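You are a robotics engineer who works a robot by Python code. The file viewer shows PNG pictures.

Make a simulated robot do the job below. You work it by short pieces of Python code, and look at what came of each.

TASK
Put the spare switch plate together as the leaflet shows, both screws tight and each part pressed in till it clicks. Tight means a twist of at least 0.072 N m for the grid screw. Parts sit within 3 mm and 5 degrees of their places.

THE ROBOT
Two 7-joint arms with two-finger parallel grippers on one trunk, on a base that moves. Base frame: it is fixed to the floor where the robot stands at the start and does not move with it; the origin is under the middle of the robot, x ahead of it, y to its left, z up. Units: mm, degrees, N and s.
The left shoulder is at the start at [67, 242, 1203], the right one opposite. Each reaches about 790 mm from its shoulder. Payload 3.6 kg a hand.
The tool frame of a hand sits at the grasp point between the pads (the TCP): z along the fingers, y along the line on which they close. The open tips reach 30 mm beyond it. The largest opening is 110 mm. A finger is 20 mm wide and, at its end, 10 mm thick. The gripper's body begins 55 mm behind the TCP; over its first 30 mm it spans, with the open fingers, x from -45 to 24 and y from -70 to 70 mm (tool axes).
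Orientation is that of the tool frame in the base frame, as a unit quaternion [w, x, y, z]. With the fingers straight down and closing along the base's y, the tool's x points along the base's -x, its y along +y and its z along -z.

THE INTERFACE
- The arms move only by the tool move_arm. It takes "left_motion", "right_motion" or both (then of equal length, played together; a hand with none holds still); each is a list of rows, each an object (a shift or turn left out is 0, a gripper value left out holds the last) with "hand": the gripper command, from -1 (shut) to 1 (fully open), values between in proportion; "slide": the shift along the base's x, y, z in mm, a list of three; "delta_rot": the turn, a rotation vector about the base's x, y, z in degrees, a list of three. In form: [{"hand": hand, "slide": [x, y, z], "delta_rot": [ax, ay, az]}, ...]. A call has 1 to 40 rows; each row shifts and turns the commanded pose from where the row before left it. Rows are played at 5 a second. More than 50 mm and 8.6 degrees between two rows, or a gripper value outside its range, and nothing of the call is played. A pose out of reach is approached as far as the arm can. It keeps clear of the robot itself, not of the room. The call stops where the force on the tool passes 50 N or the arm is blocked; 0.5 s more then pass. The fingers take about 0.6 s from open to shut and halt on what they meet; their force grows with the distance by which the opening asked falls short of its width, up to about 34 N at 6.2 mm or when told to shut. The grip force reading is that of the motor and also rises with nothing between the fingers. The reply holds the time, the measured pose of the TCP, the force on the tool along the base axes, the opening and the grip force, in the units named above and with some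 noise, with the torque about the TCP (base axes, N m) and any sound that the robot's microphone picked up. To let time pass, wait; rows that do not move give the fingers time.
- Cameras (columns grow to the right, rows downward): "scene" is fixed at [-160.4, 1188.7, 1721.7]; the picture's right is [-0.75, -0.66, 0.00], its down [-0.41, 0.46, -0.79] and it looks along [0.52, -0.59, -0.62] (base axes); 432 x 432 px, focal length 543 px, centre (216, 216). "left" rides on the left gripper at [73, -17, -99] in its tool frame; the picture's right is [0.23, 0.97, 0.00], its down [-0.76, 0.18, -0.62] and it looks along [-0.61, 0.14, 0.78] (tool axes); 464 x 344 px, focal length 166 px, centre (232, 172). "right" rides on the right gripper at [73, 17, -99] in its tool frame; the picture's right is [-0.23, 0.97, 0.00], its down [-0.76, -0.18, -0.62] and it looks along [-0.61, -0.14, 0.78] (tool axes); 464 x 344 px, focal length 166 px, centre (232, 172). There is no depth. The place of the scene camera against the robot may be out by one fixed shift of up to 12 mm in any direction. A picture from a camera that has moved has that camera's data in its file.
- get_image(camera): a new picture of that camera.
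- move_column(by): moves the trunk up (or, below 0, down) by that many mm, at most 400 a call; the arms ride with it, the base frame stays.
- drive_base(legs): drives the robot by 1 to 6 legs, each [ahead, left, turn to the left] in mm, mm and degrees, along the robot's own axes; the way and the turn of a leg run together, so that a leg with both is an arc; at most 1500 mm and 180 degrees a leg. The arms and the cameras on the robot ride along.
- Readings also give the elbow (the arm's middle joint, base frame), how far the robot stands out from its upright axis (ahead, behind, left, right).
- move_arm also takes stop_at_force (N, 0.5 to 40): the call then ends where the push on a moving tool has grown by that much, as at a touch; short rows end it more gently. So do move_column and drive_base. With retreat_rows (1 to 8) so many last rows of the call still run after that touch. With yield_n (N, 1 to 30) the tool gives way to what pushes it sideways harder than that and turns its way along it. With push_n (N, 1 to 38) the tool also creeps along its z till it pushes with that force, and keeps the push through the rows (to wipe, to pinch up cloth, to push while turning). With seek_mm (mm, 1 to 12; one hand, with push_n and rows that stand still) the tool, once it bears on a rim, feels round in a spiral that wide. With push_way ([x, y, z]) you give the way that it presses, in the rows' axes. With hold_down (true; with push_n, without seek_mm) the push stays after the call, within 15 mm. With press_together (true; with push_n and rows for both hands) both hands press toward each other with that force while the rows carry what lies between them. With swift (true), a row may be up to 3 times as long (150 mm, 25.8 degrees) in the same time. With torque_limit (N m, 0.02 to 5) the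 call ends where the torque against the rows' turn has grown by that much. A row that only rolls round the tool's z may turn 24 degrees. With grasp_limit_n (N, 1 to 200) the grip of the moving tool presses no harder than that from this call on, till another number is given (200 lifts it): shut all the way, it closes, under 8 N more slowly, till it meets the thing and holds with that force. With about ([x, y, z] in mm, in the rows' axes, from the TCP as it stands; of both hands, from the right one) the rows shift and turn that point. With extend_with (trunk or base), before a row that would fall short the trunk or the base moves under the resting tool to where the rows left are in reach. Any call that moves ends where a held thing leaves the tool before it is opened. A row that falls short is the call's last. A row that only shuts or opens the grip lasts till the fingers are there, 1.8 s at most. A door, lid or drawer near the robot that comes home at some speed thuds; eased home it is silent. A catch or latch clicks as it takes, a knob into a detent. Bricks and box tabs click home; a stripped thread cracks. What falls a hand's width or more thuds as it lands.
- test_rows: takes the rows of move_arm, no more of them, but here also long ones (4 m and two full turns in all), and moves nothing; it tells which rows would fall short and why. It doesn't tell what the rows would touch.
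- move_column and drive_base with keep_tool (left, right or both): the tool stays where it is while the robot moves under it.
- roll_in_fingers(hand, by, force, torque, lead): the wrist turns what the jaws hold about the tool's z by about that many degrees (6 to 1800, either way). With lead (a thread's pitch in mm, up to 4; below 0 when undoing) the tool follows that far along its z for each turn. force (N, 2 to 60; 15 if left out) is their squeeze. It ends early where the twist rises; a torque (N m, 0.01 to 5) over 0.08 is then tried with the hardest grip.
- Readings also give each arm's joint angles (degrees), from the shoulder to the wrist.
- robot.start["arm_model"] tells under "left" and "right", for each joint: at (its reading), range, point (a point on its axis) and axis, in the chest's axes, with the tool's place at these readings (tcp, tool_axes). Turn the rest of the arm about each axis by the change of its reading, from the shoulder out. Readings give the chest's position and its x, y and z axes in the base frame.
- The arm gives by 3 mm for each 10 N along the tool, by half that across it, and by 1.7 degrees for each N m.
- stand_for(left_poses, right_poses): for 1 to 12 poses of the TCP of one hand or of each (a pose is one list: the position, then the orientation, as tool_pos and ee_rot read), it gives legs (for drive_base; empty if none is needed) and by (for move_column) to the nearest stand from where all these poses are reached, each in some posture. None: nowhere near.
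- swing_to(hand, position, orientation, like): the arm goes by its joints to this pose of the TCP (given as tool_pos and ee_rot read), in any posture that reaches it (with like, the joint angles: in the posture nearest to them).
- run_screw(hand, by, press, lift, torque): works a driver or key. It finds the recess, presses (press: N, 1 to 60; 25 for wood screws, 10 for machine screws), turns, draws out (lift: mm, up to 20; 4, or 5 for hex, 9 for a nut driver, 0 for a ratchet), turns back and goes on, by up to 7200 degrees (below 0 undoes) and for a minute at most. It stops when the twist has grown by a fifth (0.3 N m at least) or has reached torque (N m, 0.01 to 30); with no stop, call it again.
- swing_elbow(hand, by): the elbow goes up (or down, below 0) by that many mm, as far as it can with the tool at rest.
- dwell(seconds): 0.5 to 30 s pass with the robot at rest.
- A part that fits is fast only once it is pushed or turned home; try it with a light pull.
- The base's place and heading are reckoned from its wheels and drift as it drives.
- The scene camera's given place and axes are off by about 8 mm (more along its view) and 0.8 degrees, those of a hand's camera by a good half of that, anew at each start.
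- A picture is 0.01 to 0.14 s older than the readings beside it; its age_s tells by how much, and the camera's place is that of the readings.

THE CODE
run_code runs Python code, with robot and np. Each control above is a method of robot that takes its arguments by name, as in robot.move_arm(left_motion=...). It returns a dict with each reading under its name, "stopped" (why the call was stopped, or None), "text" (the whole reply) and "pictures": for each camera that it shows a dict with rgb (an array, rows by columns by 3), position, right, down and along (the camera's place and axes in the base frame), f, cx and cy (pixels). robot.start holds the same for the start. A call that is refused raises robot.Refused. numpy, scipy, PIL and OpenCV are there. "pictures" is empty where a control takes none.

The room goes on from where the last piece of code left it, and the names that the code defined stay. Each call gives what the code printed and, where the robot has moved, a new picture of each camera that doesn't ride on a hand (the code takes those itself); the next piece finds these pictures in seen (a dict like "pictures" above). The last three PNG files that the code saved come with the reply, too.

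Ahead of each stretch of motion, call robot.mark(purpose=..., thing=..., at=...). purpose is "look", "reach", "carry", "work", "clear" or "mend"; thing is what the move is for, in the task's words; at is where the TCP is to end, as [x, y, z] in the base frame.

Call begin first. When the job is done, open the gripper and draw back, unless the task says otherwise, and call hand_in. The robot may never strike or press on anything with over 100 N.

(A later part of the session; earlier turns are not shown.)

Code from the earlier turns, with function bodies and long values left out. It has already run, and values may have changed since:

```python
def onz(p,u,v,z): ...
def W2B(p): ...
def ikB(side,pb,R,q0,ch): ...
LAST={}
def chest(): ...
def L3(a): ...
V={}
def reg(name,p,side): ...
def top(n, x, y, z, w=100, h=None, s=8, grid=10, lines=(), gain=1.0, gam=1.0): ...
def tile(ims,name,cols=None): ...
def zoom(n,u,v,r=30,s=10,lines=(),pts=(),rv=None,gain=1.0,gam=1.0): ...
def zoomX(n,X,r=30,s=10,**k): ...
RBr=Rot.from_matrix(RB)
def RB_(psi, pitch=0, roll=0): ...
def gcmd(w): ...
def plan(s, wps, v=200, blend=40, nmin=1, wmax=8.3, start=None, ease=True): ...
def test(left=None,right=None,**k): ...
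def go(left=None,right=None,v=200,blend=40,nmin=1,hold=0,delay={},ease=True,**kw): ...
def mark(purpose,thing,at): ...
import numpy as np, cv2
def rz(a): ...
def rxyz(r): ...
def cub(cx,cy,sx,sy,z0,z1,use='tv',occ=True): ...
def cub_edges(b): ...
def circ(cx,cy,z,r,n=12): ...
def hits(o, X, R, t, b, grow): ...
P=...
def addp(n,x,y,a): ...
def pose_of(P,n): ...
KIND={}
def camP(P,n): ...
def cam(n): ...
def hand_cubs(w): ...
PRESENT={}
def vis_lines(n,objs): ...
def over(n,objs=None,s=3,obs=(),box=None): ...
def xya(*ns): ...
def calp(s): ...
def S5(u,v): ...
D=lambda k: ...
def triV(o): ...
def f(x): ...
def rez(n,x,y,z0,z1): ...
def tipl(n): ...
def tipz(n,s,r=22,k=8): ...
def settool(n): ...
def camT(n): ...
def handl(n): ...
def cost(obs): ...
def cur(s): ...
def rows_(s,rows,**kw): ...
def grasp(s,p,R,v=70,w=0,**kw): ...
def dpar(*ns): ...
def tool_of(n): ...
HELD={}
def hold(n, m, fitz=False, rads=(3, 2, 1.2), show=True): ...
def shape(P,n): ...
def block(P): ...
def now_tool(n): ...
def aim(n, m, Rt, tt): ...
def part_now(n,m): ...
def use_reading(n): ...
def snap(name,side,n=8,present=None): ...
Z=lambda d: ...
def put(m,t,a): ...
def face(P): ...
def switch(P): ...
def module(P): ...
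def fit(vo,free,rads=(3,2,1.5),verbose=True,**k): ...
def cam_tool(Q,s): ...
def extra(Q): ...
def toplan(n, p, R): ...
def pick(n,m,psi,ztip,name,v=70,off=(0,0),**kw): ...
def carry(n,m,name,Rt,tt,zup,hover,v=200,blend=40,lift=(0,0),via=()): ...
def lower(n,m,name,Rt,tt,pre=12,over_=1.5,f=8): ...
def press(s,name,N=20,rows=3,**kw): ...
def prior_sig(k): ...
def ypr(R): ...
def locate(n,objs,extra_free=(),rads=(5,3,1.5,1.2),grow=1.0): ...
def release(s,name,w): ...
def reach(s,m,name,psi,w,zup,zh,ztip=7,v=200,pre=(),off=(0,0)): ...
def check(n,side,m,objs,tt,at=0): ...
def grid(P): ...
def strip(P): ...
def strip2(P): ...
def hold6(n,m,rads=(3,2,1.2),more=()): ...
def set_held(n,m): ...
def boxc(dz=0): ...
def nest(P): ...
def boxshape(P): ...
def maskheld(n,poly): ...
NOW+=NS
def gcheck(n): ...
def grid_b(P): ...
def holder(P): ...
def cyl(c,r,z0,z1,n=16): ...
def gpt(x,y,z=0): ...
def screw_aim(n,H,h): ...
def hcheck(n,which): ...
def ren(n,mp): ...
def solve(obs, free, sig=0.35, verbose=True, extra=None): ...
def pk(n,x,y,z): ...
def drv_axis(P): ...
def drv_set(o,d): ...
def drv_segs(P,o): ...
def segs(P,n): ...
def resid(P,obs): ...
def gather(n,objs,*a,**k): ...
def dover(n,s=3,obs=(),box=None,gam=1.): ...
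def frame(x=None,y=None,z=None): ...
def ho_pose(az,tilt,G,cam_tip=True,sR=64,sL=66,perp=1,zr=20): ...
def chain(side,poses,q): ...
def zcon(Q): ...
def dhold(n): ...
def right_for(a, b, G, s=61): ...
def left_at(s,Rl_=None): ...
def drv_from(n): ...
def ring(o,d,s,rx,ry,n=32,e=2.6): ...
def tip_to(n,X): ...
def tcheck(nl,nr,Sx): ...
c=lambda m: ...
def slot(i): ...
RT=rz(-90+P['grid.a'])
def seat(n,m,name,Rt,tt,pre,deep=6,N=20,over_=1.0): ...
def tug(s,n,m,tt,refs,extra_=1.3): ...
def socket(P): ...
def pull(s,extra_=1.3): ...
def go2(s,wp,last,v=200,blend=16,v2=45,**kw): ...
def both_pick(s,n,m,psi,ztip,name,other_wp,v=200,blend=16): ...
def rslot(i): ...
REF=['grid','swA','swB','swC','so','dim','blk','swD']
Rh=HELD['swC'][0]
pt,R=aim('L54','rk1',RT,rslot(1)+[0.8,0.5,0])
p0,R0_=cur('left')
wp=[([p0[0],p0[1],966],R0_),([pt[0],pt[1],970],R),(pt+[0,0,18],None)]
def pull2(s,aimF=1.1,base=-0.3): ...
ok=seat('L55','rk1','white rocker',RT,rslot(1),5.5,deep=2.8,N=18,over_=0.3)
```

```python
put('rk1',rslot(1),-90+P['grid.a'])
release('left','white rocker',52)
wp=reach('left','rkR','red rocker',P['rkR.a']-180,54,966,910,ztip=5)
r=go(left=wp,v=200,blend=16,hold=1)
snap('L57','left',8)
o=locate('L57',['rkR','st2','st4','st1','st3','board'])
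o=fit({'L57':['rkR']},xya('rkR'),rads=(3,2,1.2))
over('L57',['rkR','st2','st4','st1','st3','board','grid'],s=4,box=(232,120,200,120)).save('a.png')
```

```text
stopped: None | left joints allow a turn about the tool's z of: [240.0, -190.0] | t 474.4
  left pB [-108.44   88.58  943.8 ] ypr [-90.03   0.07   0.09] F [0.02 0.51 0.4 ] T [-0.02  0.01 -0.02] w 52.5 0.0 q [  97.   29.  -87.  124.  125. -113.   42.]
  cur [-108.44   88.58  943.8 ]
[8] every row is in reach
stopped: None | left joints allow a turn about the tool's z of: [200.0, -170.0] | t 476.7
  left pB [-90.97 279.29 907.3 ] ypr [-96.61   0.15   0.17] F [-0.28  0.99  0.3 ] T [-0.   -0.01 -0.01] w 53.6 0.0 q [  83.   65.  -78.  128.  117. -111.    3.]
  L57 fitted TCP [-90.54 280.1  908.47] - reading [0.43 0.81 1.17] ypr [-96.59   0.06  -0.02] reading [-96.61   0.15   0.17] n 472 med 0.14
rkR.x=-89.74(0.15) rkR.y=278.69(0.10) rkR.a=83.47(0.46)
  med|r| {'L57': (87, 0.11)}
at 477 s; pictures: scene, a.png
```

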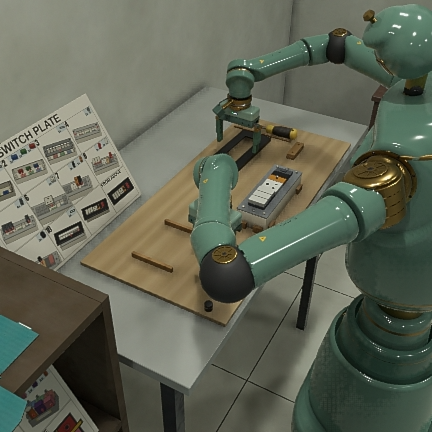

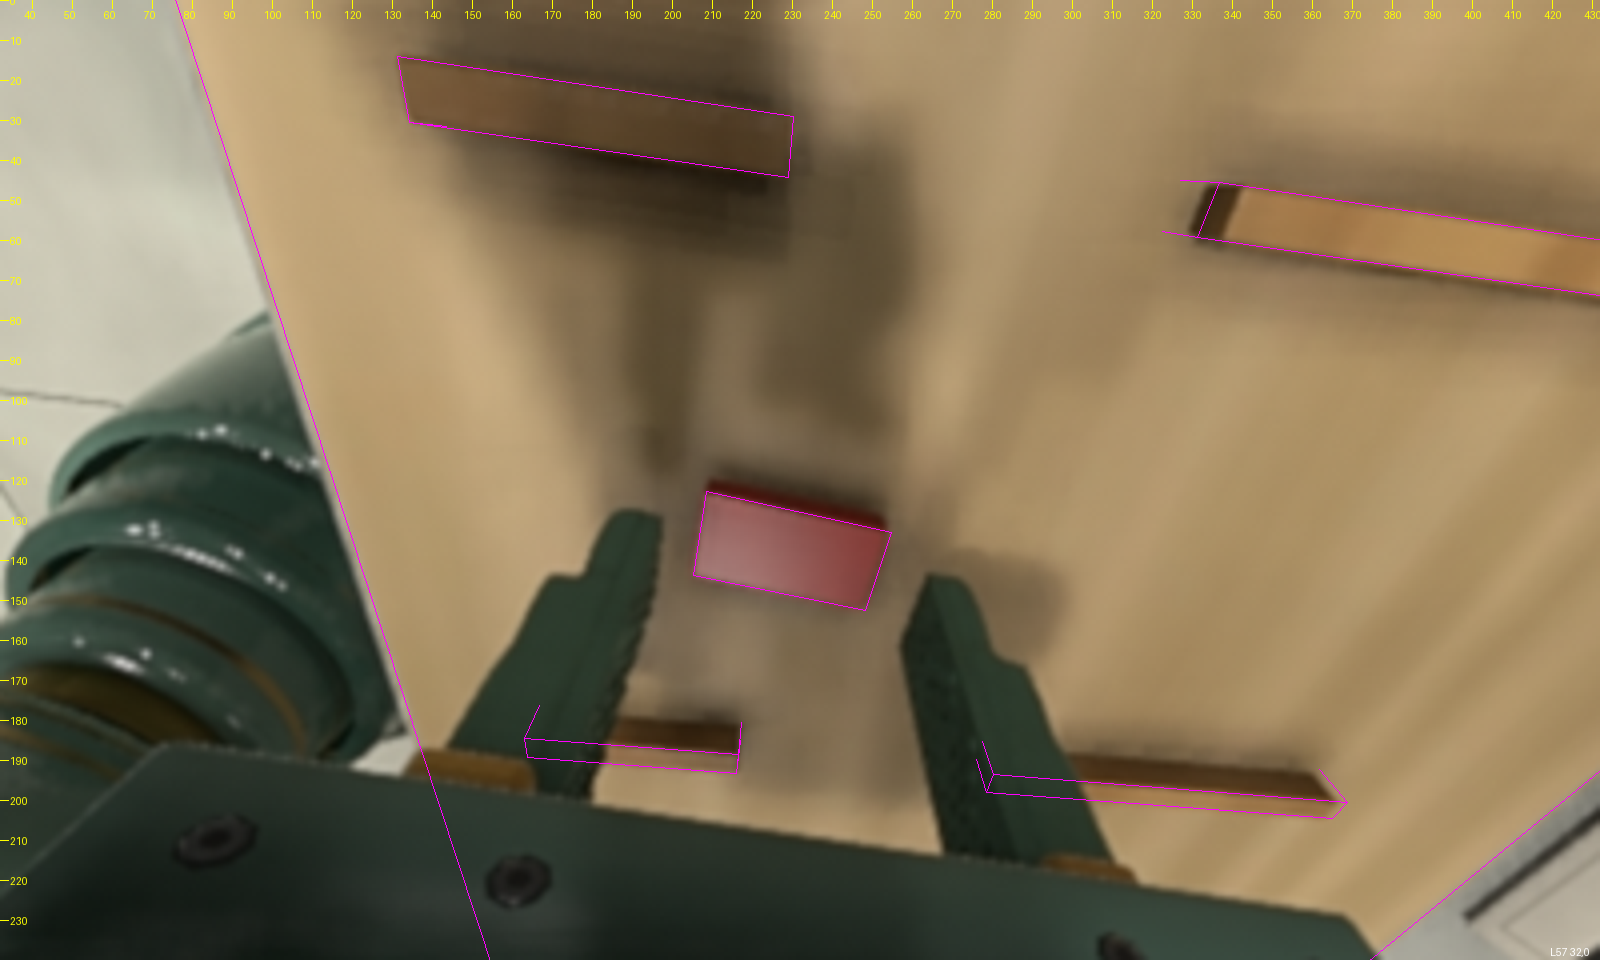

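```python
r=pick('L57','rkR',P['rkR.a']-180,5.0,'red rocker')
snap('L58','left',8);locate('L58',['st2','st4','st3','board'])
P['rkR.a']-=180
o=hold('L58','rkR')
i1=over('L58',['rkR'],s=8,box=(230,135,55,50))
HELD['rkR']=(Rh.copy(),np.array([HELD['rkR'][1][0],0.35,HELD['rkR'][1][2]]))
assert 41.5<LAST['left_width']<44 and abs(HELD['rkR'][1][0])<2.2
pt,R=aim('L58','rkR',RT,rslot(7)+[0,0.5,0]);p0,R0_=cur('left')
wp=[([p0[0],p0[1],935],R0_),([-100,180,974],R),([pt[0],pt[1],974],R),(pt+[0,0,16],None)]
test(left=wp)
mark('carry','red rocker',pt)
r=go2('left',wp,pt+[0,0,7],v=220,blend=25)
o=check('L59','left','rkR',['grid','so','dim','blk','rk3'],rslot(7),at=-90+P['grid.a'])
tile([i1,over('L59',REF+['rk3','rk2','rk1','rkR'],s=8,box=(230,135,55,50))],'a.png',2)
```

```text
target [-90.17 277.88 884.05]
stopped: None | left joints allow a turn about the tool's z of: [180.0, -170.0] | t 478.8
  left pB [-88.89 278.08 885.6 ] ypr [-96.61   0.15   0.17] F [ 0.48 -1.04  0.6 ] T [-0.01  0.01 -0.04] w 42.6 33.6 q [  79.   64.  -79.  127.  112. -108.    1.]
  cur [-88.89 278.08 885.6 ]
  L58 fitted TCP [-89.93 278.56 885.67] - reading [-1.05  0.47  0.07] ypr [-96.65   0.09   0.07] reading [-96.61   0.15   0.17] n 222 med 0.16
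rkR.x=-89.41(14.92) rkR.y=277.28(1.51) rkR.a=-95.71(0.58)
  med|r| {'L58': (65, 0.12)}
in hand [-1.26  0.63 35.44] yaw 179.06269437433713
[12] every row is in reach
stopped: None | left joints allow a turn about the tool's z of: [250.0, -170.0] | t 482.2
  left pB [-110.08  -74.18  951.7 ] ypr [-89.7   -0.09   0.07] F [ 0.42  0.93 -0.2 ] T [-0.04  0.02  0.02] w 42.6 33.7 q [ 100.   -2.  -89.   98.  125. -112.   46.]
  cur [-110.08  -74.18  951.7 ]
  L59 fitted TCP [-110.34  -74.78  950.9 ] - reading [-0.26 -0.59 -0.8 ] ypr [-89.71   0.08   0.16] reading [-89.7   -0.09   0.07] n 340 med 0.14
  part - place [-1.39 -1.17  6.81] yaw 0.38
at 482 s; pictures: scene, a.png
```

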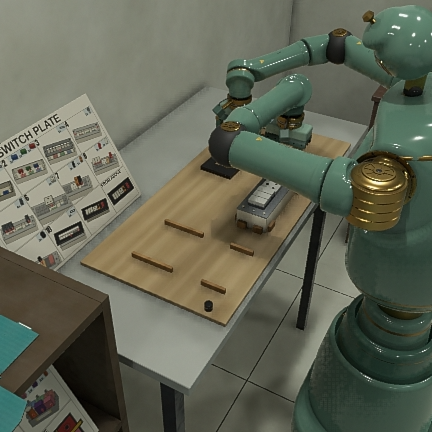

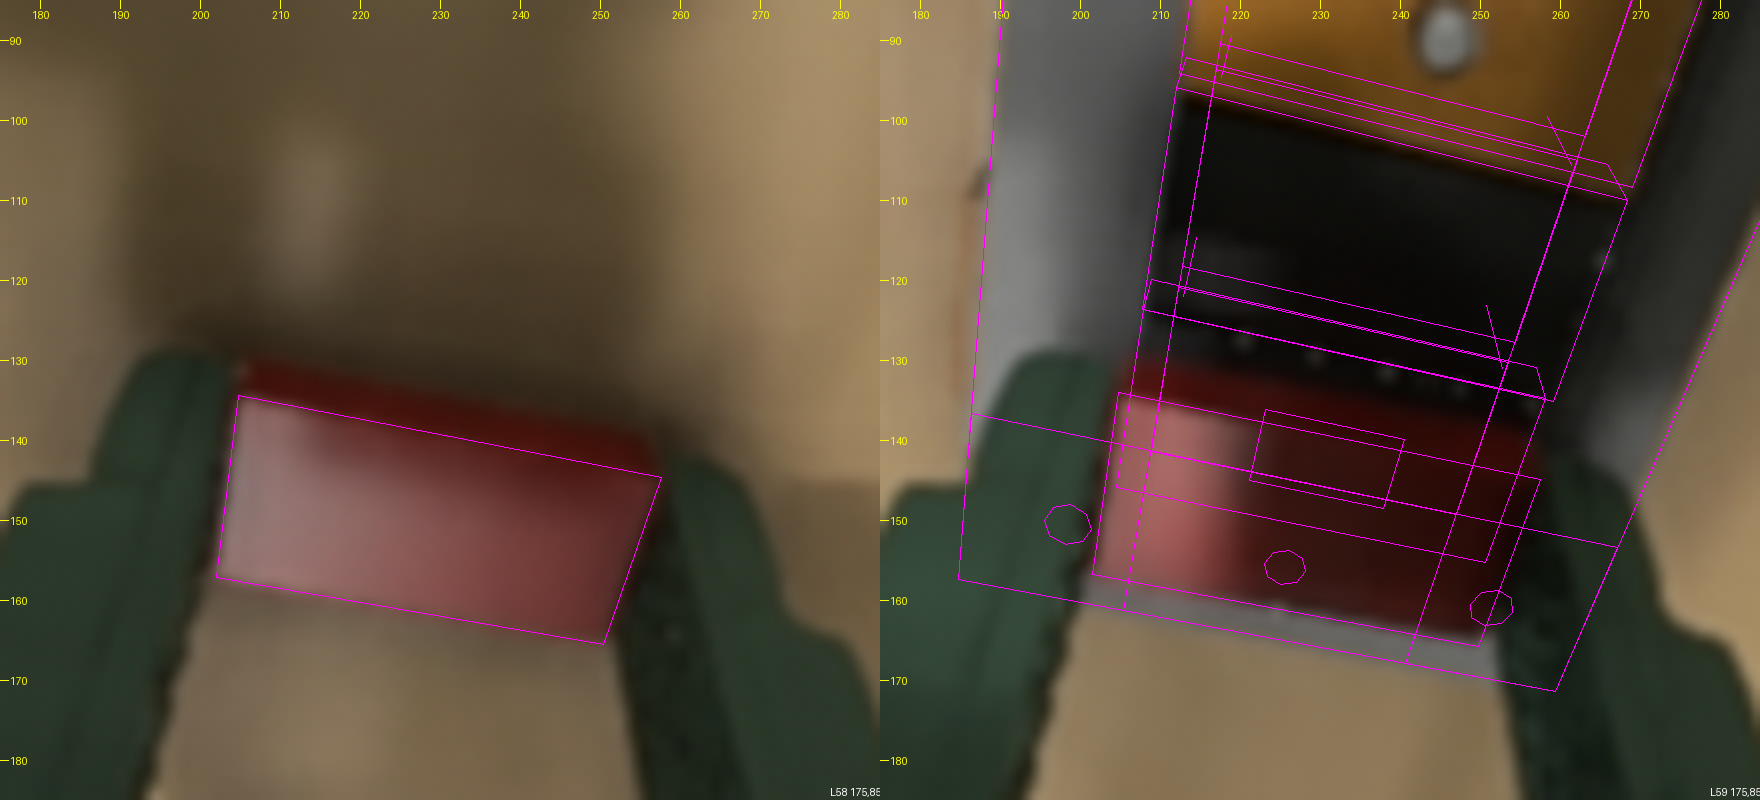

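```python
ok=seat('L59','rkR','red rocker',RT,rslot(7)+[0,-0.2,0],5.2,deep=2.8,N=18,over_=0.3);print(ok)
if ok: print(pull2('left'))
check('L60','left','rkR',['grid','so','dim','blk','rk3'],rslot(7),at=-90+P['grid.a'])
tile([zoom('L60',230,145,45,10,rv=35,gam=.6),over('L60',['swD','blk','dim','rkR','grid'],s=10,box=(230,145,45,35))],'a.png',2)
```

```text
stopped: None | left joints allow a turn about the tool's z of: [240.0, -180.0] | t 483.5
  left pB [-106.61  -72.94  944.2 ] ypr [-90.28   0.11  -0.23] F [ 0.52 -3.92 -1.  ] T [-0.07  0.05  0.  ] w 42.6 33.9 q [  99.   -2.  -89.   97.  125. -112.   45.]
  part - place [ 1.88  0.39 -0.69]
stopped: None | left joints allow a turn about the tool's z of: [240.0, -180.0] / heard: snap | t 484.3
  left pB [-108.27  -73.47  941.3 ] ypr [-90.19   0.03   0.41] F [-1.03 -2.22 17.1 ] T [-0.07 -0.36 -0.01] w 42.6 34.4 q [  98.   -2.  -89.   98.  124. -111.   45.]
  cur [-108.27  -73.47  941.3 ]
  part - place [ 0.62 -0.19 -3.59]
True
stopped: None | left joints allow a turn about the tool's z of: [240.0, -180.0] | t 485.4
  left pB [-107.98  -73.54  941.5 ] ypr [-90.35   0.05   0.25] F [-2.69 -3.17  6.4 ] T [-0.09 -0.27 -0.02] w 42.6 34.6 q [  99.   -2.  -89.   98.  124. -111.   45.]
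  cur [-107.98  -73.54  941.5 ]
  eased to [-1.5, -3.56, 6.51]
stopped: None | left joints allow a turn about the tool's z of: [240.0, -180.0] | t 486.3
  left pB [-106.65  -73.13  942.7 ] ypr [-90.28   0.02  -0.16] F [-0.14 -3.25  0.4 ] T [-0.14 -0.05  0.02] w 42.6 34.4 q [  99.   -2.  -89.   97.  124. -111.   45.]
  cur [-106.65  -73.13  942.7 ]
  pulled with [-0.74, -3.74, -0.37]
(-0.37, False)
  L60 fitted TCP [-108.6   -73.93  942.92] - reading [-1.95 -0.8   0.22] ypr [-90.42  -0.1   -0.3 ] reading [-90.28   0.02  -0.16] n 369 med 0.13
  part - place [ 0.04 -0.44 -1.17] yaw -0.32
at 486 s; pictures: scene, a.png
```

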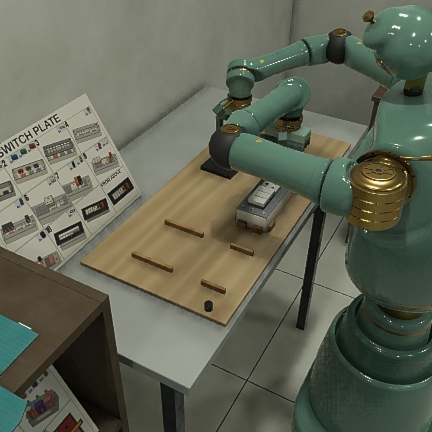

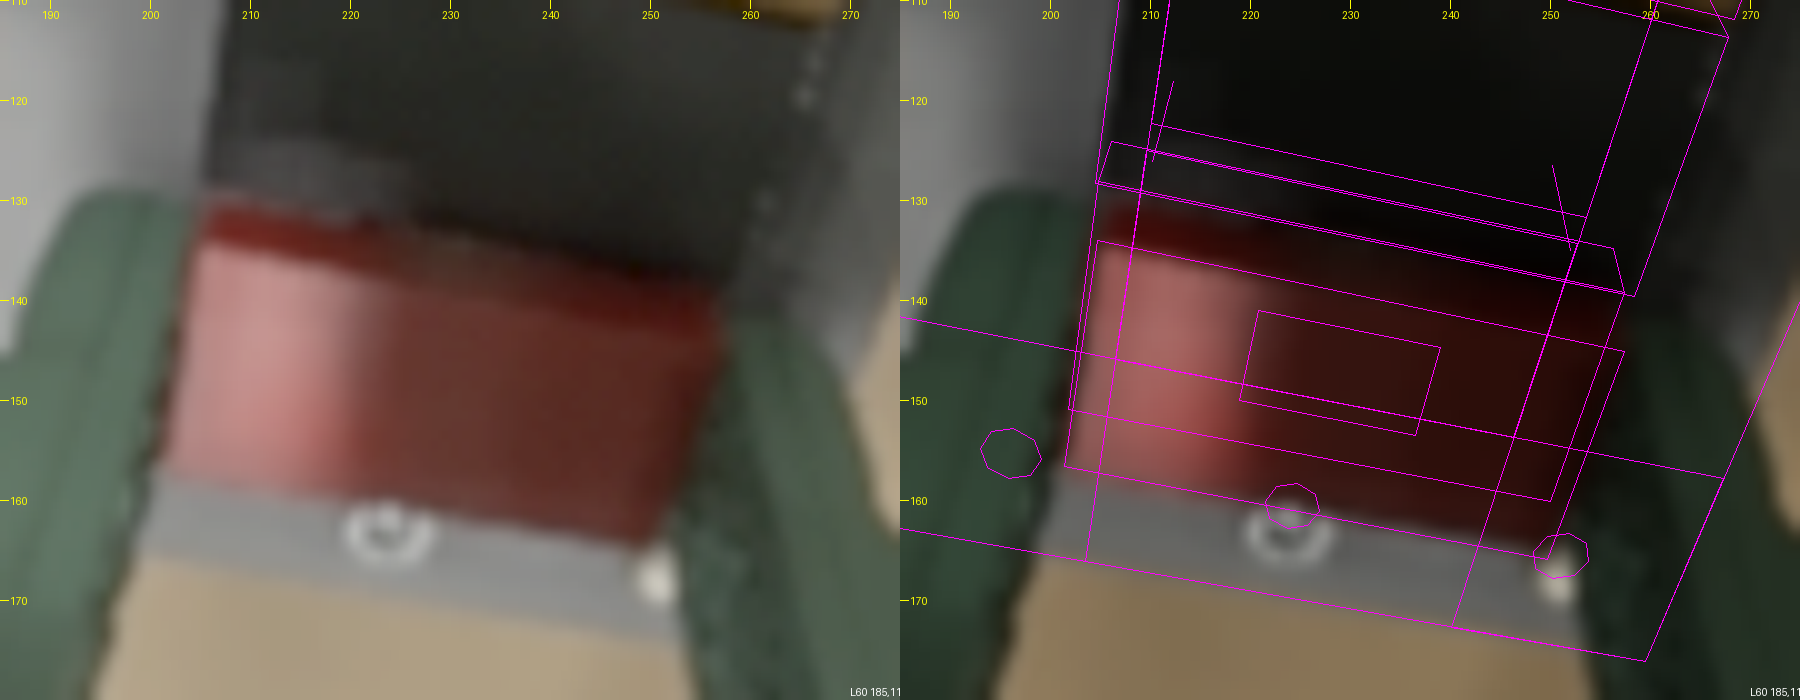

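```python
put('rkR',rslot(7),-90+P['grid.a'])
release('left','red rocker',52)
p0,R0_=cur('left')
wp=[([p0[0],p0[1],975],None,None),([-118,170,975],None,None),([-150,400,950],RB_(-90),32),([-150,400,918],None,None)]
test(left=wp,v=220,blend=16)
```

```text
stopped: None | left joints allow a turn about the tool's z of: [240.0, -180.0] | t 486.9
  left pB [-107.39  -72.34  943.9 ] ypr [-90.35   0.02  -0.16] F [-0.52  0.43 -0.6 ] T [-0.01  0.01  0.02] w 52.2 0.0 q [  99.   -1.  -89.   97.  124. -111.   45.]
  cur [-107.39  -72.34  943.9 ]
[14] every row is in reach
at 487 s; pictures: scene
```

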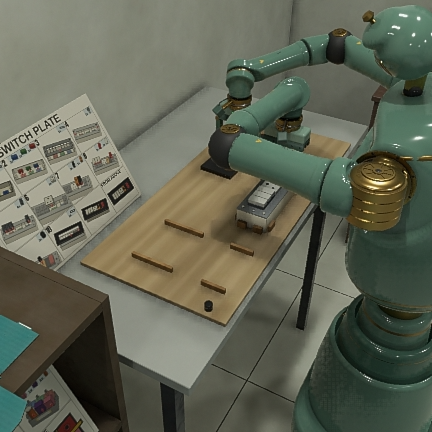

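```python
c=cam('S5')
for uv in [(107,294),(0,256),(0,345)]:
    d=c['right']*(uv[0]-c['cx'])/c['f']+c['down']*(uv[1]-c['cy'])/c['f']+c['along'];X=c['position']+d*(625-c['position'][1])/d[1];print(uv,X)
print(W2B(LAST['left_elbow']))
```

```text
(side, pb, R, q0, ch)
(107, 294) [ -75.9   625.   1055.37]
(0, 256) [ 173.7   625.   1027.69]
(0, 345) [273.31 625.   710.83]
[ -88.63  216.52 1129.5 ]
at 487 s; pictures: none, as the robot has not moved
```

```python
ch=chest()
for q0 in ([83,65,-78,128,117,-111,3],[78,48,-67,103,119,-123,-27],[99,24,-87,121,127,-114,45]):
    for z in (950,888):
        q,e,el=ikB('left',np.array([-150,400,z]),RBr*RB_(-90),q0,ch);print(np.round(q),np.round(e,2),el)
```

```text
[  86.   93.  -76.  134.  125. -109.  -14.] 0.01 [-386.91  566.35 1143.16]
[ 80.  92. -83. 132. 110. -95. -20.] 0.01 [-380.11  565.99 1135.51]
[  79.   93.  -68.  134.  125. -108.  -15.] 0.01 [-386.89  566.31 1145.55]
[ 72.  92. -75. 132. 110. -95. -20.] 0.01 [-379.8   565.98 1136.77]
[ 100.   93.  -89.  134.  126. -110.  -14.] 0.02 [-386.9   566.38 1139.31]
[ 93.  92. -95. 132. 110. -96. -20.] 0.02 [-380.59  565.99 1133.51]
at 487 s; pictures: none, as the robot has not moved
```

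```python
mark('reach','dimmer knob',[-150,403,888])
r=go(left=wp,v=220,blend=16,hold=1)
snap('L61','left',12)
o=locate('L61',['st2','st4','st1','board'])
tile([over('L61',['st2','st4','st1','board'],s=3,box=(232,120,160,120)),zoom('L61',230,125,30,12,gam=.5)],'a.png',2)
```

```text
stopped: None | left joints allow a turn about the tool's z of: [150.0, -190.0] | t 490.7
  left pB [-149.59  399.3   916.5 ] ypr [-90.03   0.25  -0.05] F [-0.43 -0.52 -0.8 ] T [-0.01  0.02  0.01] w 32.3 0.0 q [  86.   92.  -82.  134.  117. -102.  -17.]
  L61 fitted TCP [-150.01  399.83  916.94] - reading [-0.42  0.53  0.44] ypr [-90.     0.24   0.  ] reading [-90.03   0.25  -0.05] n 218 med 0.13
at 491 s; pictures: scene, a.png
```

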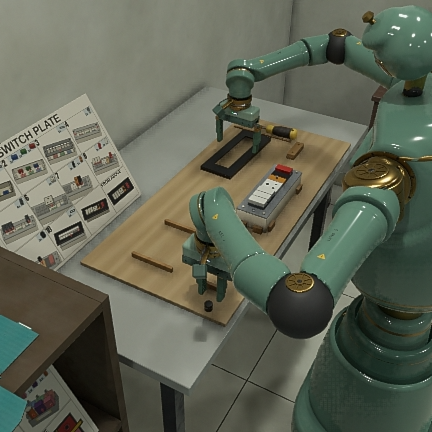

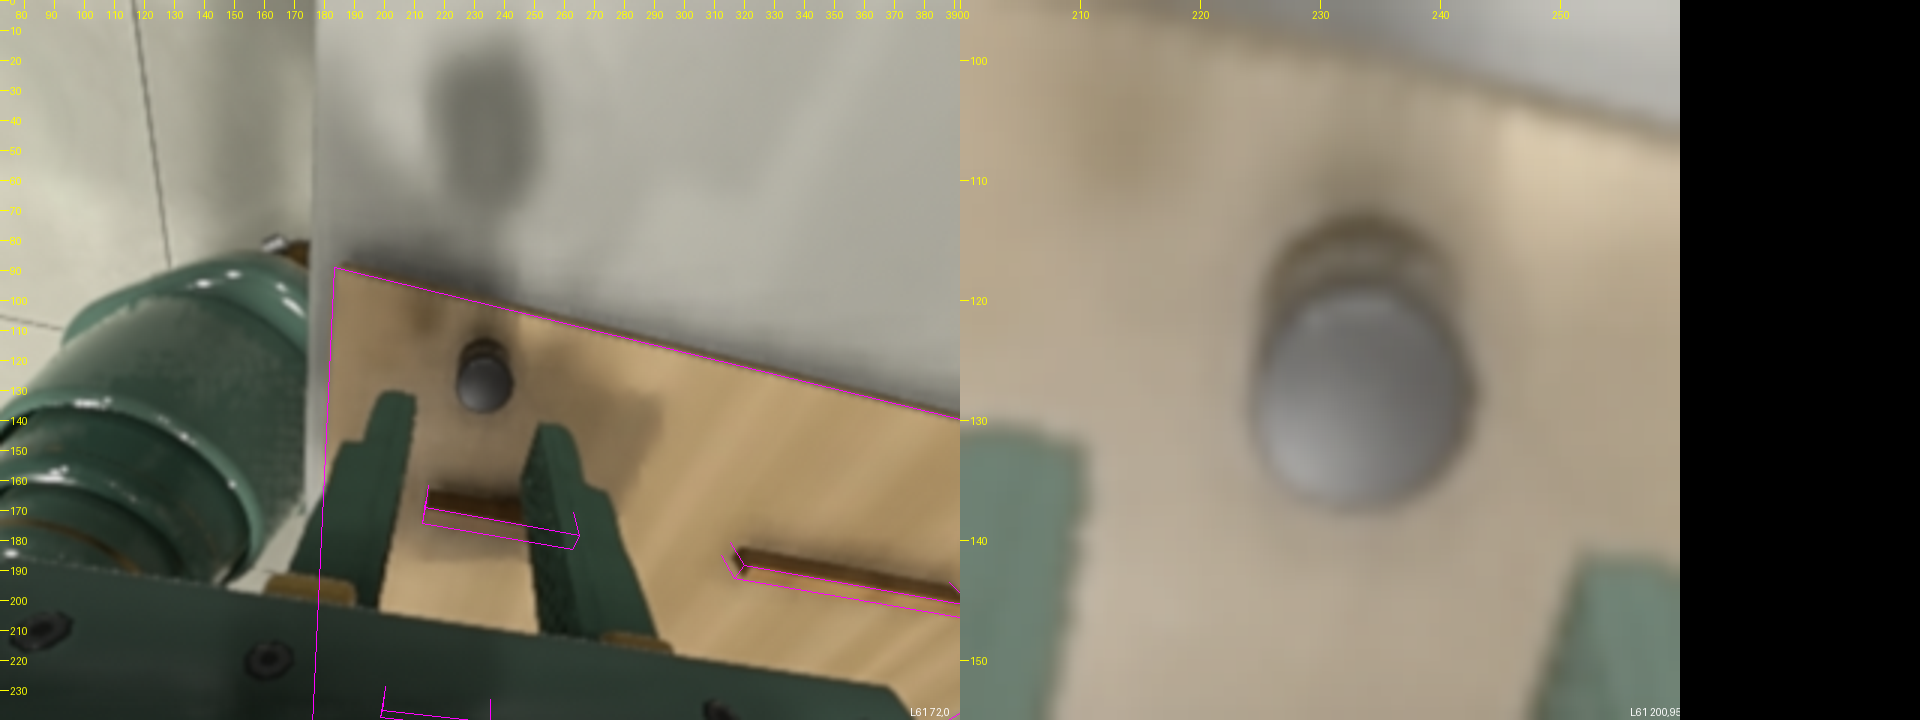

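```python
def arc(z,r,a0,a1,n):
    A=np.radians(np.linspace(a0,a1,n+1));X=np.stack([r*np.cos(A),r*np.sin(A),np.full(n+1,z)],1);return [np.array([X[i],X[i+1]]) for i in range(n)]
print(type(circ(0,0,0,1,4)[0]),circ(0,0,0,1,4)[0])
def knob(P):
    return [cub(0,0,2,2,1,2,'',False)],arc(P['knH'],P['knR'],0,360,20)+arc(0.,P['knR'],35,155,7)
KIND['kn']=knob;NOW.append('kn');PRESENT['L61'].append('kn')
X=onz(cam('L61'),233.3,128,868);print(X)
P.update({'kn.x':float(X[0]),'kn.y':float(X[1]),'kn.z':0.,'kn.a':0.,'knH':18.,'knR':9.})
o=fit({'L61':['kn']},['kn.x','kn.y','knH','knR'],rads=(3,2,1.2))
snap('S6','scene',10)
tile([zoom('L61',233,125,24,16,gam=.6,lines=vis_lines('L61',['kn']),pts=[x for oo in o for x in oo[3]]),zoomX('S6',pose_of(P,'kn')[1]+[0,0,9],16,24,lines=cyl(pose_of(P,'kn')[1],P['knR'],P['zb'],P['zb']+P['knH']))],'a.png',2)
```

```text
<class 'tuple'> (array([1.26, 0.  , 0.  ]), array([0.  , 1.26, 0.  ]))
[-148.07  409.3   868.  ]
kn.x=-147.63(0.24) kn.y=408.24(0.42) knH=17.52(1.24) knR=9.07(0.22)
  med|r| {'L61': (27, 0.2)}
at 491 s; pictures: a.png
```

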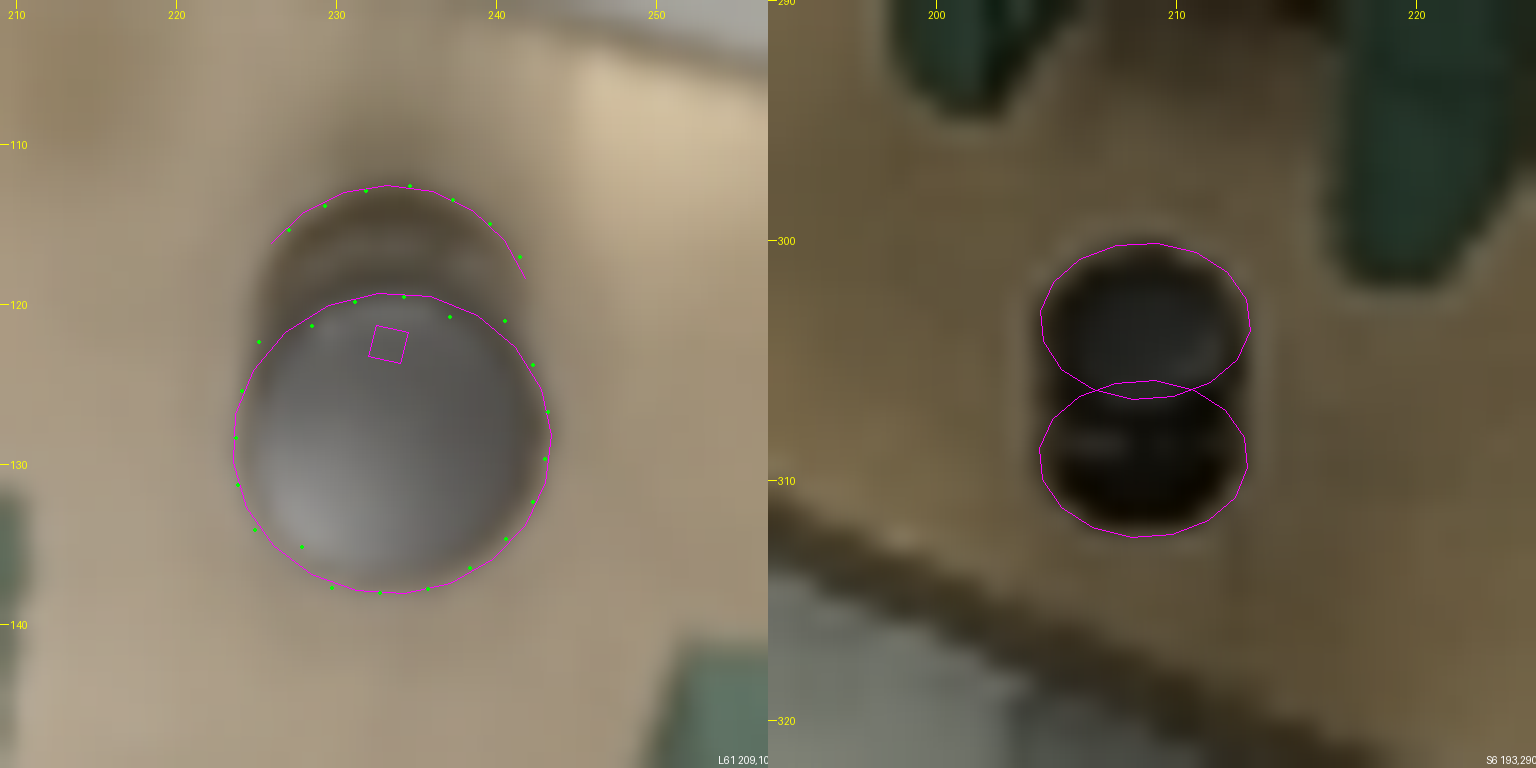

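```python
r=pick('L61','kn',-90,6.0,'dimmer knob')
snap('L62','left',12);locate('L62',['st2','st4','st1','board'])
V['L62']['grow']=0.7
o=fit({'L62':['kn']},['kn.x','kn.y'],rads=(3,2,1.2))
tp,tR=tool_of('L62');R_,t_=pose_of(P,'kn');HELD['kn']=(tR.T@R_,tR.T@(t_-tp));print(HELD['kn'][1])
zoom('L62',230,142,28,15,gam=.6,lines=vis_lines('L62',['kn']),pts=[x for oo in o for x in oo[3]]).save('a.png')
```

```text
target [-147.21  407.71  885.79]
stopped: None | left joints allow a turn about the tool's z of: [150.0, -190.0] | t 492.4
  left pB [-148.3   407.52  886.5 ] ypr [-90.03   0.18  -0.14] F [-0.29 -0.34  0.4 ] T [-0.    0.03  0.  ] w 17.2 34.3 q [ 82.  92. -85. 131. 110. -95. -21.]
  cur [-148.3   407.52  886.5 ]
  L62 fitted TCP [-148.13  407.77  886.95] - reading [0.17 0.25 0.45] ypr [-89.91   0.07   0.01] reading [-90.03   0.18  -0.14] n 131 med 0.09
kn.x=-147.67(0.44) kn.y=408.04(0.22)
  med|r| {'L62': (20, 0.21)}
[ 0.23  0.45 36.73]
at 492 s; pictures: scene, a.png
```

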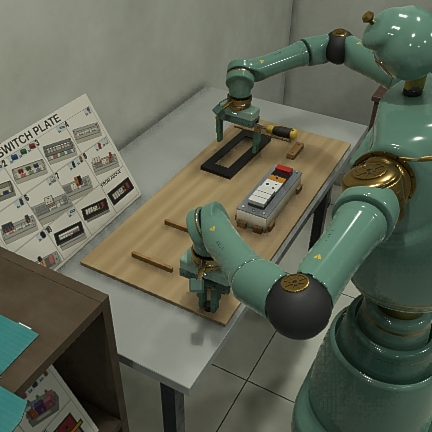

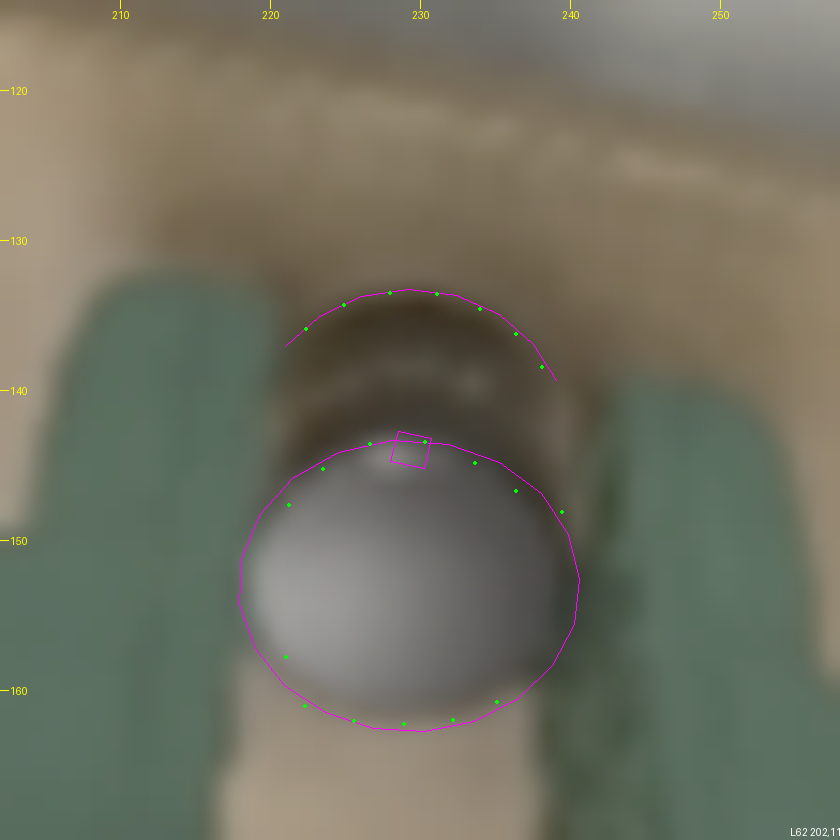

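```python
HELD['kn'][1][1]=0.35
KT=slot(5)+[0,0,30.4];RK=rz(0.)
pt,R=aim('L62','kn',RK,KT+[0.6,1.0,0]);p0,R0_=cur('left');print(pt,ypr(R.as_matrix()))
wp=[([p0[0],p0[1],935],R0_),([-122,180,978],R),([pt[0],pt[1],978],R),(pt+[0,0,20],None)]
test(left=wp)
mark('carry','dimmer knob',pt)
r=go2('left',wp,pt+[0,0,11.5],v=220,blend=25)
o=check('L63','left','kn',['grid','so','dim','blk','rk3','rk2','rkR'],KT,at=0)
over('L63',['grid','so','dim','blk','rk3','rk2','rkR','kn'],s=8,box=(230,115,85,80)).save('a.png')
```

```text
[-108.34  -27.54  948.35] [-90.03   0.18  -0.14]
[14] every row is in reach
stopped: None | left joints allow a turn about the tool's z of: [250.0, -180.0] | t 495.8
  left pB [-107.7   -26.89  960.4 ] ypr [-89.86  -0.07  -0.09] F [-0.34 -0.13  1.4 ] T [-0.01 -0.03  0.  ] w 17.2 33.7 q [ 101.    7.  -88.  107.  127. -112.   47.]
  cur [-107.7   -26.89  960.4 ]
  L63 fitted TCP [-109.63  -26.91  960.02] - reading [-1.93 -0.02 -0.38] ypr [-89.86  -0.35  -0.34] reading [-89.86  -0.07  -0.09] n 475 med 0.15
  part - place [-1.09  1.11 11.21] yaw 0.06
at 496 s; pictures: scene, a.png
```

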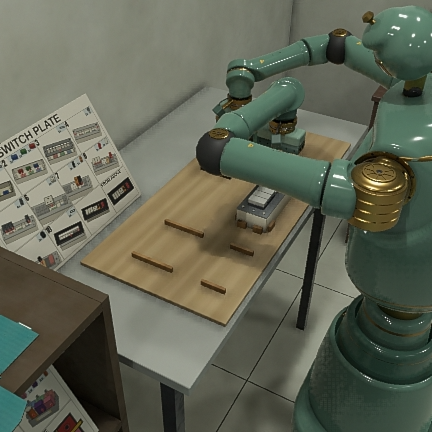

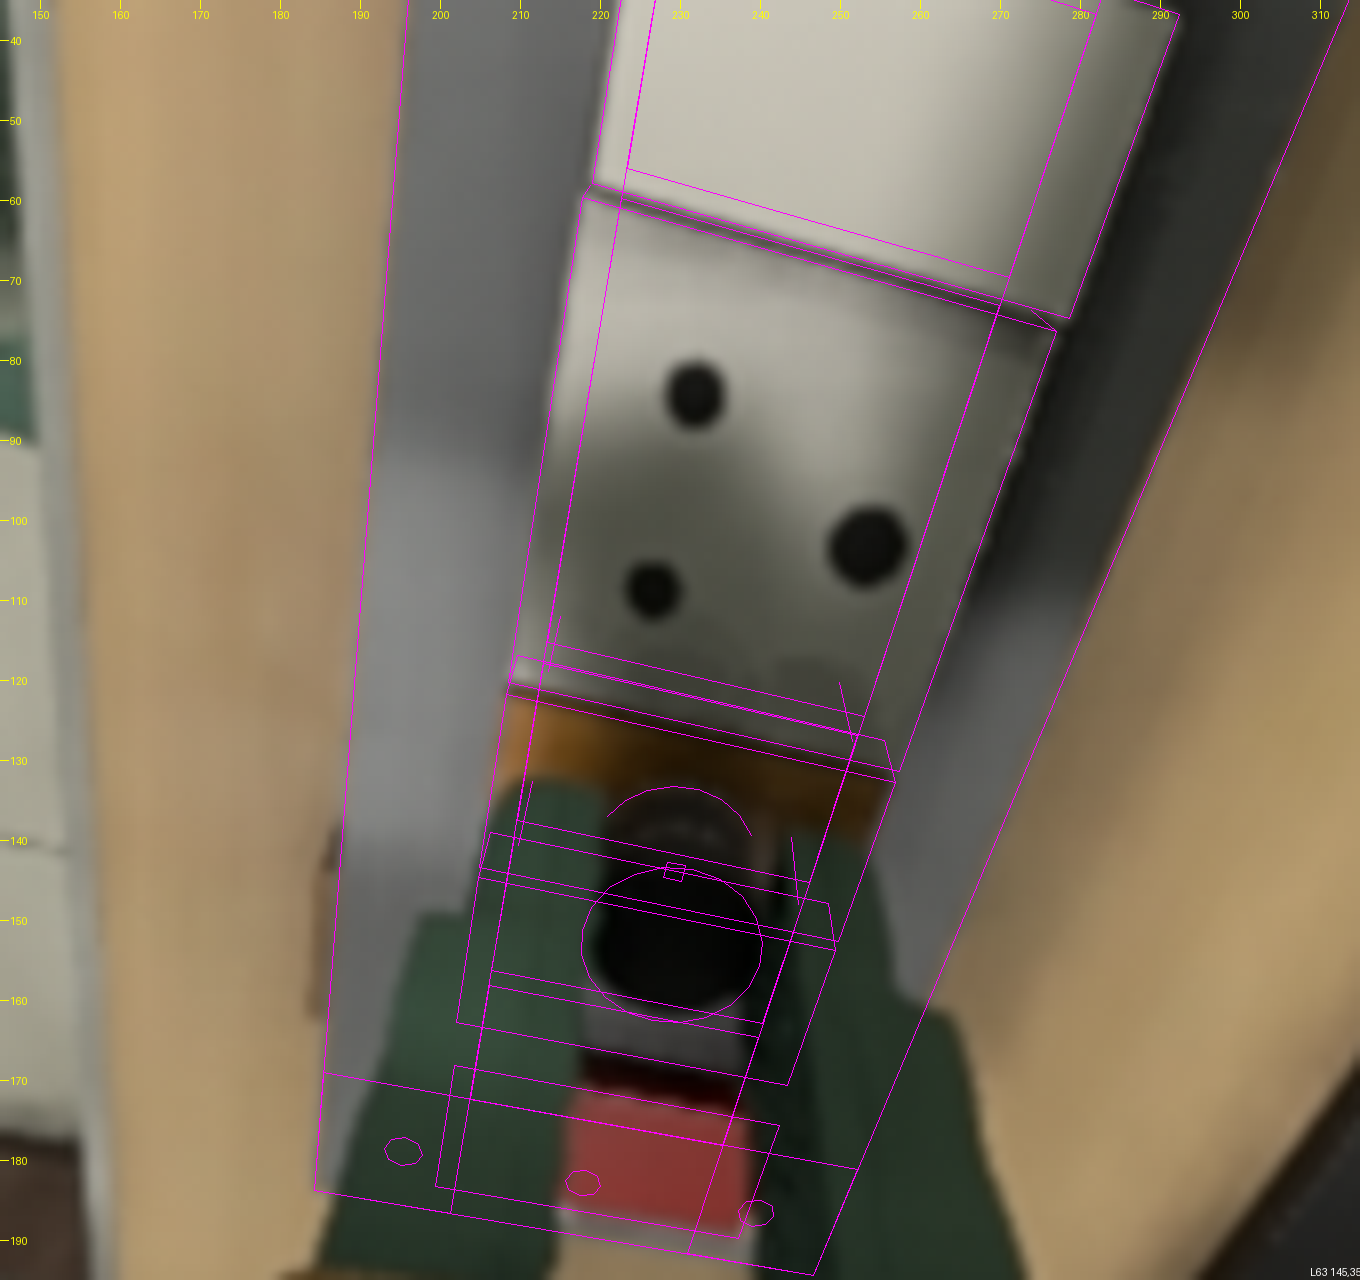

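```python
ok=seat('L63','kn','dimmer knob',RK,KT,9.5,deep=4.5,N=18,over_=-0.5);print(ok)
if ok: print(pull2('left'))
check('L64','left','kn',['grid','so','dim','blk','rk3','rk2','rkR'],KT,at=0)
tile([zoom('L64',230,145,40,11,rv=35,gam=.6),over('L64',['so','blk','dim','rkR','kn'],s=11,box=(230,145,40,35))],'a.png',2)
```

```text
stopped: None | left joints allow a turn about the tool's z of: [250.0, -180.0] | t 496.9
  left pB [-107.24  -28.43  950.2 ] ypr [-89.86   0.07   0.09] F [-0.92  0.01  0.3 ] T [0.02 0.01 0.02] w 17.2 33.5 q [ 100.    7.  -89.  106.  126. -112.   46.]
  part - place [-0.51 -0.35  1.01]
stopped: None | left joints allow a turn about the tool's z of: [250.0, -180.0] / heard: snap | t 497.7
  left pB [-107.65  -28.44  949.  ] ypr [-89.86   0.07   0.09] F [-1.83  0.53 16.9 ] T [ 0.07  0.14 -0.01] w 17.2 34.2 q [ 100.    7.  -89.  106.  125. -112.   46.]
  cur [-107.65  -28.44  949.  ]
  part - place [-0.92 -0.35 -0.19]
True
stopped: None | left joints allow a turn about the tool's z of: [250.0, -180.0] | t 498.8
  left pB [-107.57  -28.56  949.  ] ypr [-89.86   0.16   0.02] F [-0.58  0.14  4.4 ] T [0.02 0.09 0.03] w 17.2 33.9 q [ 100.    7.  -89.  106.  125. -111.   46.]
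  cur [-107.57  -28.56  949.  ]
  eased to [-1.41, 0.43, 4.54]
stopped: None | left joints allow a turn about the tool's z of: [250.0, -180.0] | t 499.7
  left pB [-107.55  -28.46  949.1 ] ypr [-89.86   0.     0.  ] F [-2.28 -0.09 -2.4 ] T [0.   0.06 0.01] w 17.2 34.6 q [ 100.    7.  -89.  106.  126. -111.   46.]
  cur [-107.55  -28.46  949.1 ]
  pulled with [-1.76, 0.05, -1.44]
(-1.44, False)
  L64 fitted TCP [-108.59  -28.41  948.55] - reading [-1.04  0.06 -0.55] ypr [-89.87  -0.2   -0.05] reading [-89.86   0.     0.  ] n 494 med 0.14
  part - place [ 0.14 -0.29 -0.25] yaw 0.04
at 500 s; pictures: scene, a.png
```

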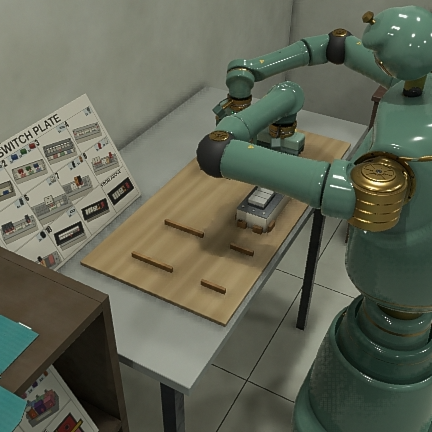

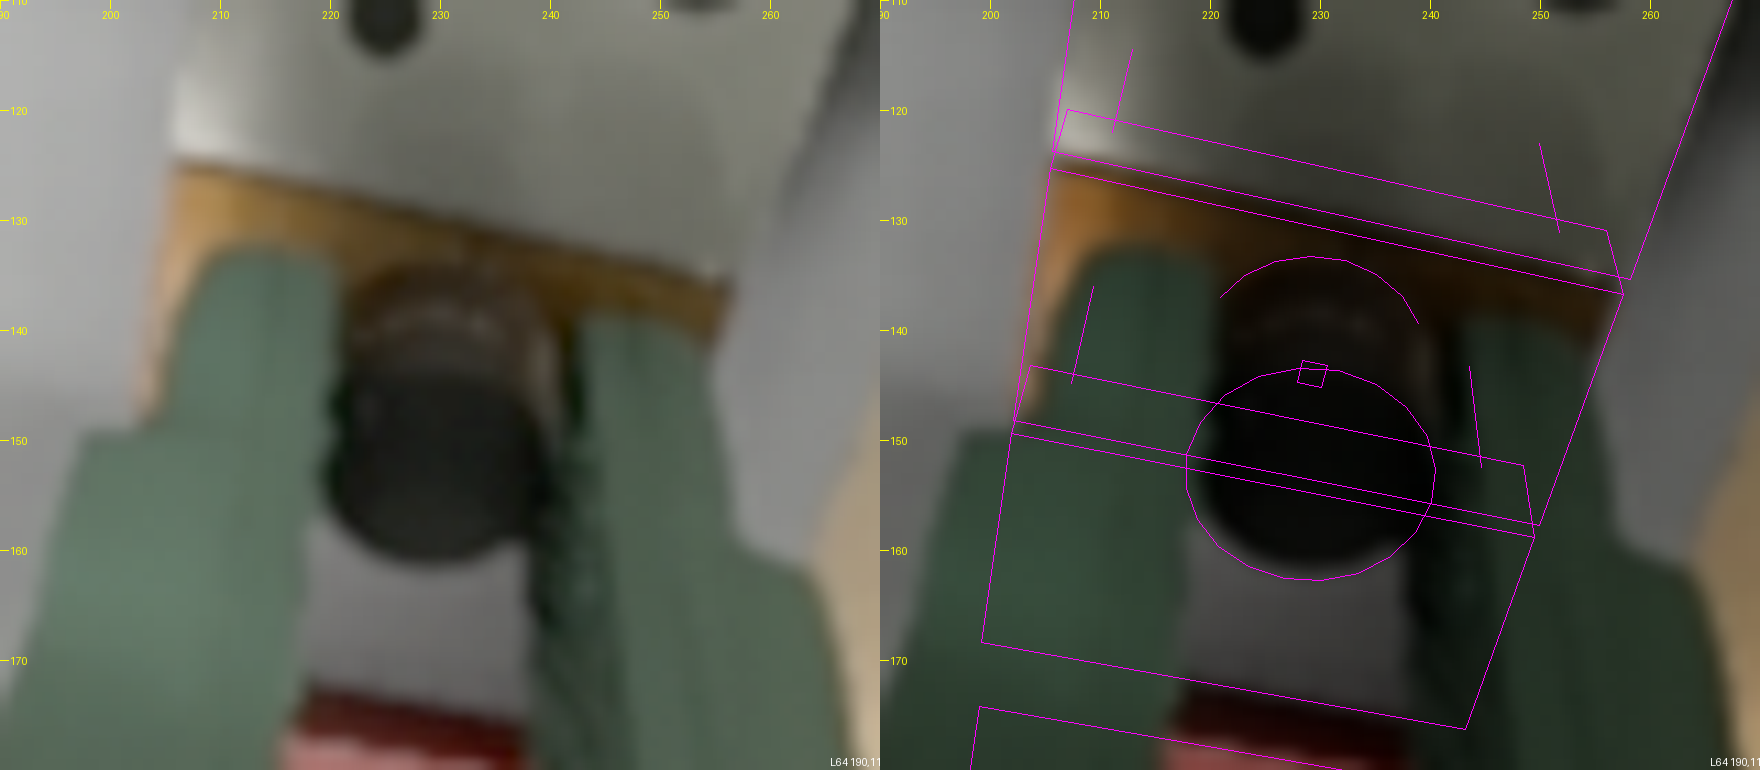

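```python
put('kn',KT,0);put('rkR',rslot(7),-90+P['grid.a'])
release('left','dimmer knob',30)
p0,R0_=cur('left')
wl=[([p0[0],p0[1],985],None,None),([-100,205,1022],RB_(-90,0,-25),100)]
snap('R62','right',10);locate('R62',['face','ho','board']);fit({'R62':['face']},xya('face'),rads=(3,2,1.2))
# check the whole way first
t=pose_of(P,'face')[1];g=gpt(0,0)
wr=[([t[0],t[1],883],None,None),([t[0],t[1],975],None,None),([g[0],g[1],975],RB_(-90),None),([g[0],g[1],930],None,None)]
rl=plan('left',wl,blend=16)[0];rr=plan('right',wr)[0];Zr={'slide':[0,0,0]}
print(robot.test_rows(left_motion=rl+[Zr]*len(rr),right_motion=[Zr]*len(rl)+rr)['text'])
```

```text
stopped: None | left joints allow a turn about the tool's z of: [250.0, -180.0] | t 500.3
  left pB [-105.77  -27.85  949.4 ] ypr [-89.86   0.3    0.2 ] F [ 0.12  0.07 -0.1 ] T [ 0.02  0.06 -0.03] w 30.2 0.0 q [ 100.    6.  -89.  106.  126. -112.   46.]
  cur [-105.77  -27.85  949.4 ]
  R62 fitted TCP [  80.18 -173.17  911.07] - reading [-0.22  0.16 -0.13] ypr [-92.67   0.04  -0.18] reading [-92.64   0.09  -0.07] n 277 med 0.17
face.x=79.46(0.05) face.y=-172.50(0.25) face.a=-2.59(0.05)
  med|r| {'R62': (276, 0.16)}
every row is in reach
at 500 s; pictures: scene
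```

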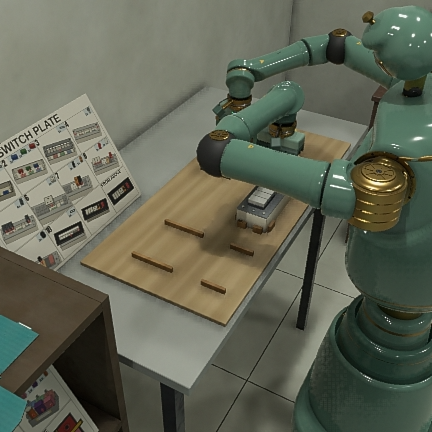

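```python
r=both_pick('right','R62','face',P['face.a']-90,3.0,'face plate',wl,v=200,blend=16)
snap('R63','right',10)
o=locate('R63',['face','ho','board','n1','n2'])
P.setdefault('face.z',0.)
o=hold('R63','face')
snap('L65','left',10);locate('L65',['grid','rk1','rk2','rk3','so','rkR','swA','board','face'])
over('R63',['face','ho','board'],s=3,box=(232,133,230,133)).save('a.png')
over('L65',['grid','rk1','rk2','rk3','so','rkR','swA','board','face'],s=6,box=(232,140,120,90)).save('b.png')
```

```text
target [  79.68 -172.66  883.35]
stopped: None | left joints allow a turn about the tool's z of: [220.0, -180.0] / right joints allow a turn about the tool's z of: [260.0, -110.0] | t 503.4
  left pB [-101.95  204.74 1021.5 ] ypr [-90.29 -24.84   0.34] F [ 0.21  0.46 -0.3 ] T [-0.    0.03  0.03] w 100.1 0.1 q [  86.   65.  -61.  131.  136. -100.    7.]
  right pB [  79.37 -172.07  884.3 ] ypr [-92.55   0.13   0.34] F [ 0.7   0.35 -0.5 ] T [-0.01 -0.02  0.01] w 98.5 34.0 q [ 103.   31. -106.   83. -113.   90.  -64.]
  R63 fitted TCP [  79.53 -172.01  883.67] - reading [ 0.17  0.06 -0.63] ypr [-92.62   0.23   0.1 ] reading [-92.55   0.13   0.34] n 184 med 0.13
face.x=79.46(0.67) face.y=-172.50(14.98) face.a=-2.56(0.06)
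  med|r| {'R63': (183, 0.15)}
in hand [-0.62 -0.11 33.44] yaw 89.94053949196494
  L65 fitted TCP [-103.27  204.2  1021.47] - reading [-1.32 -0.53 -0.03] ypr [-90.24 -24.89   0.27] reading [-90.29 -24.84   0.34] n 363 med 0.13
at 503 s; pictures: scene, a.png, b.png
```

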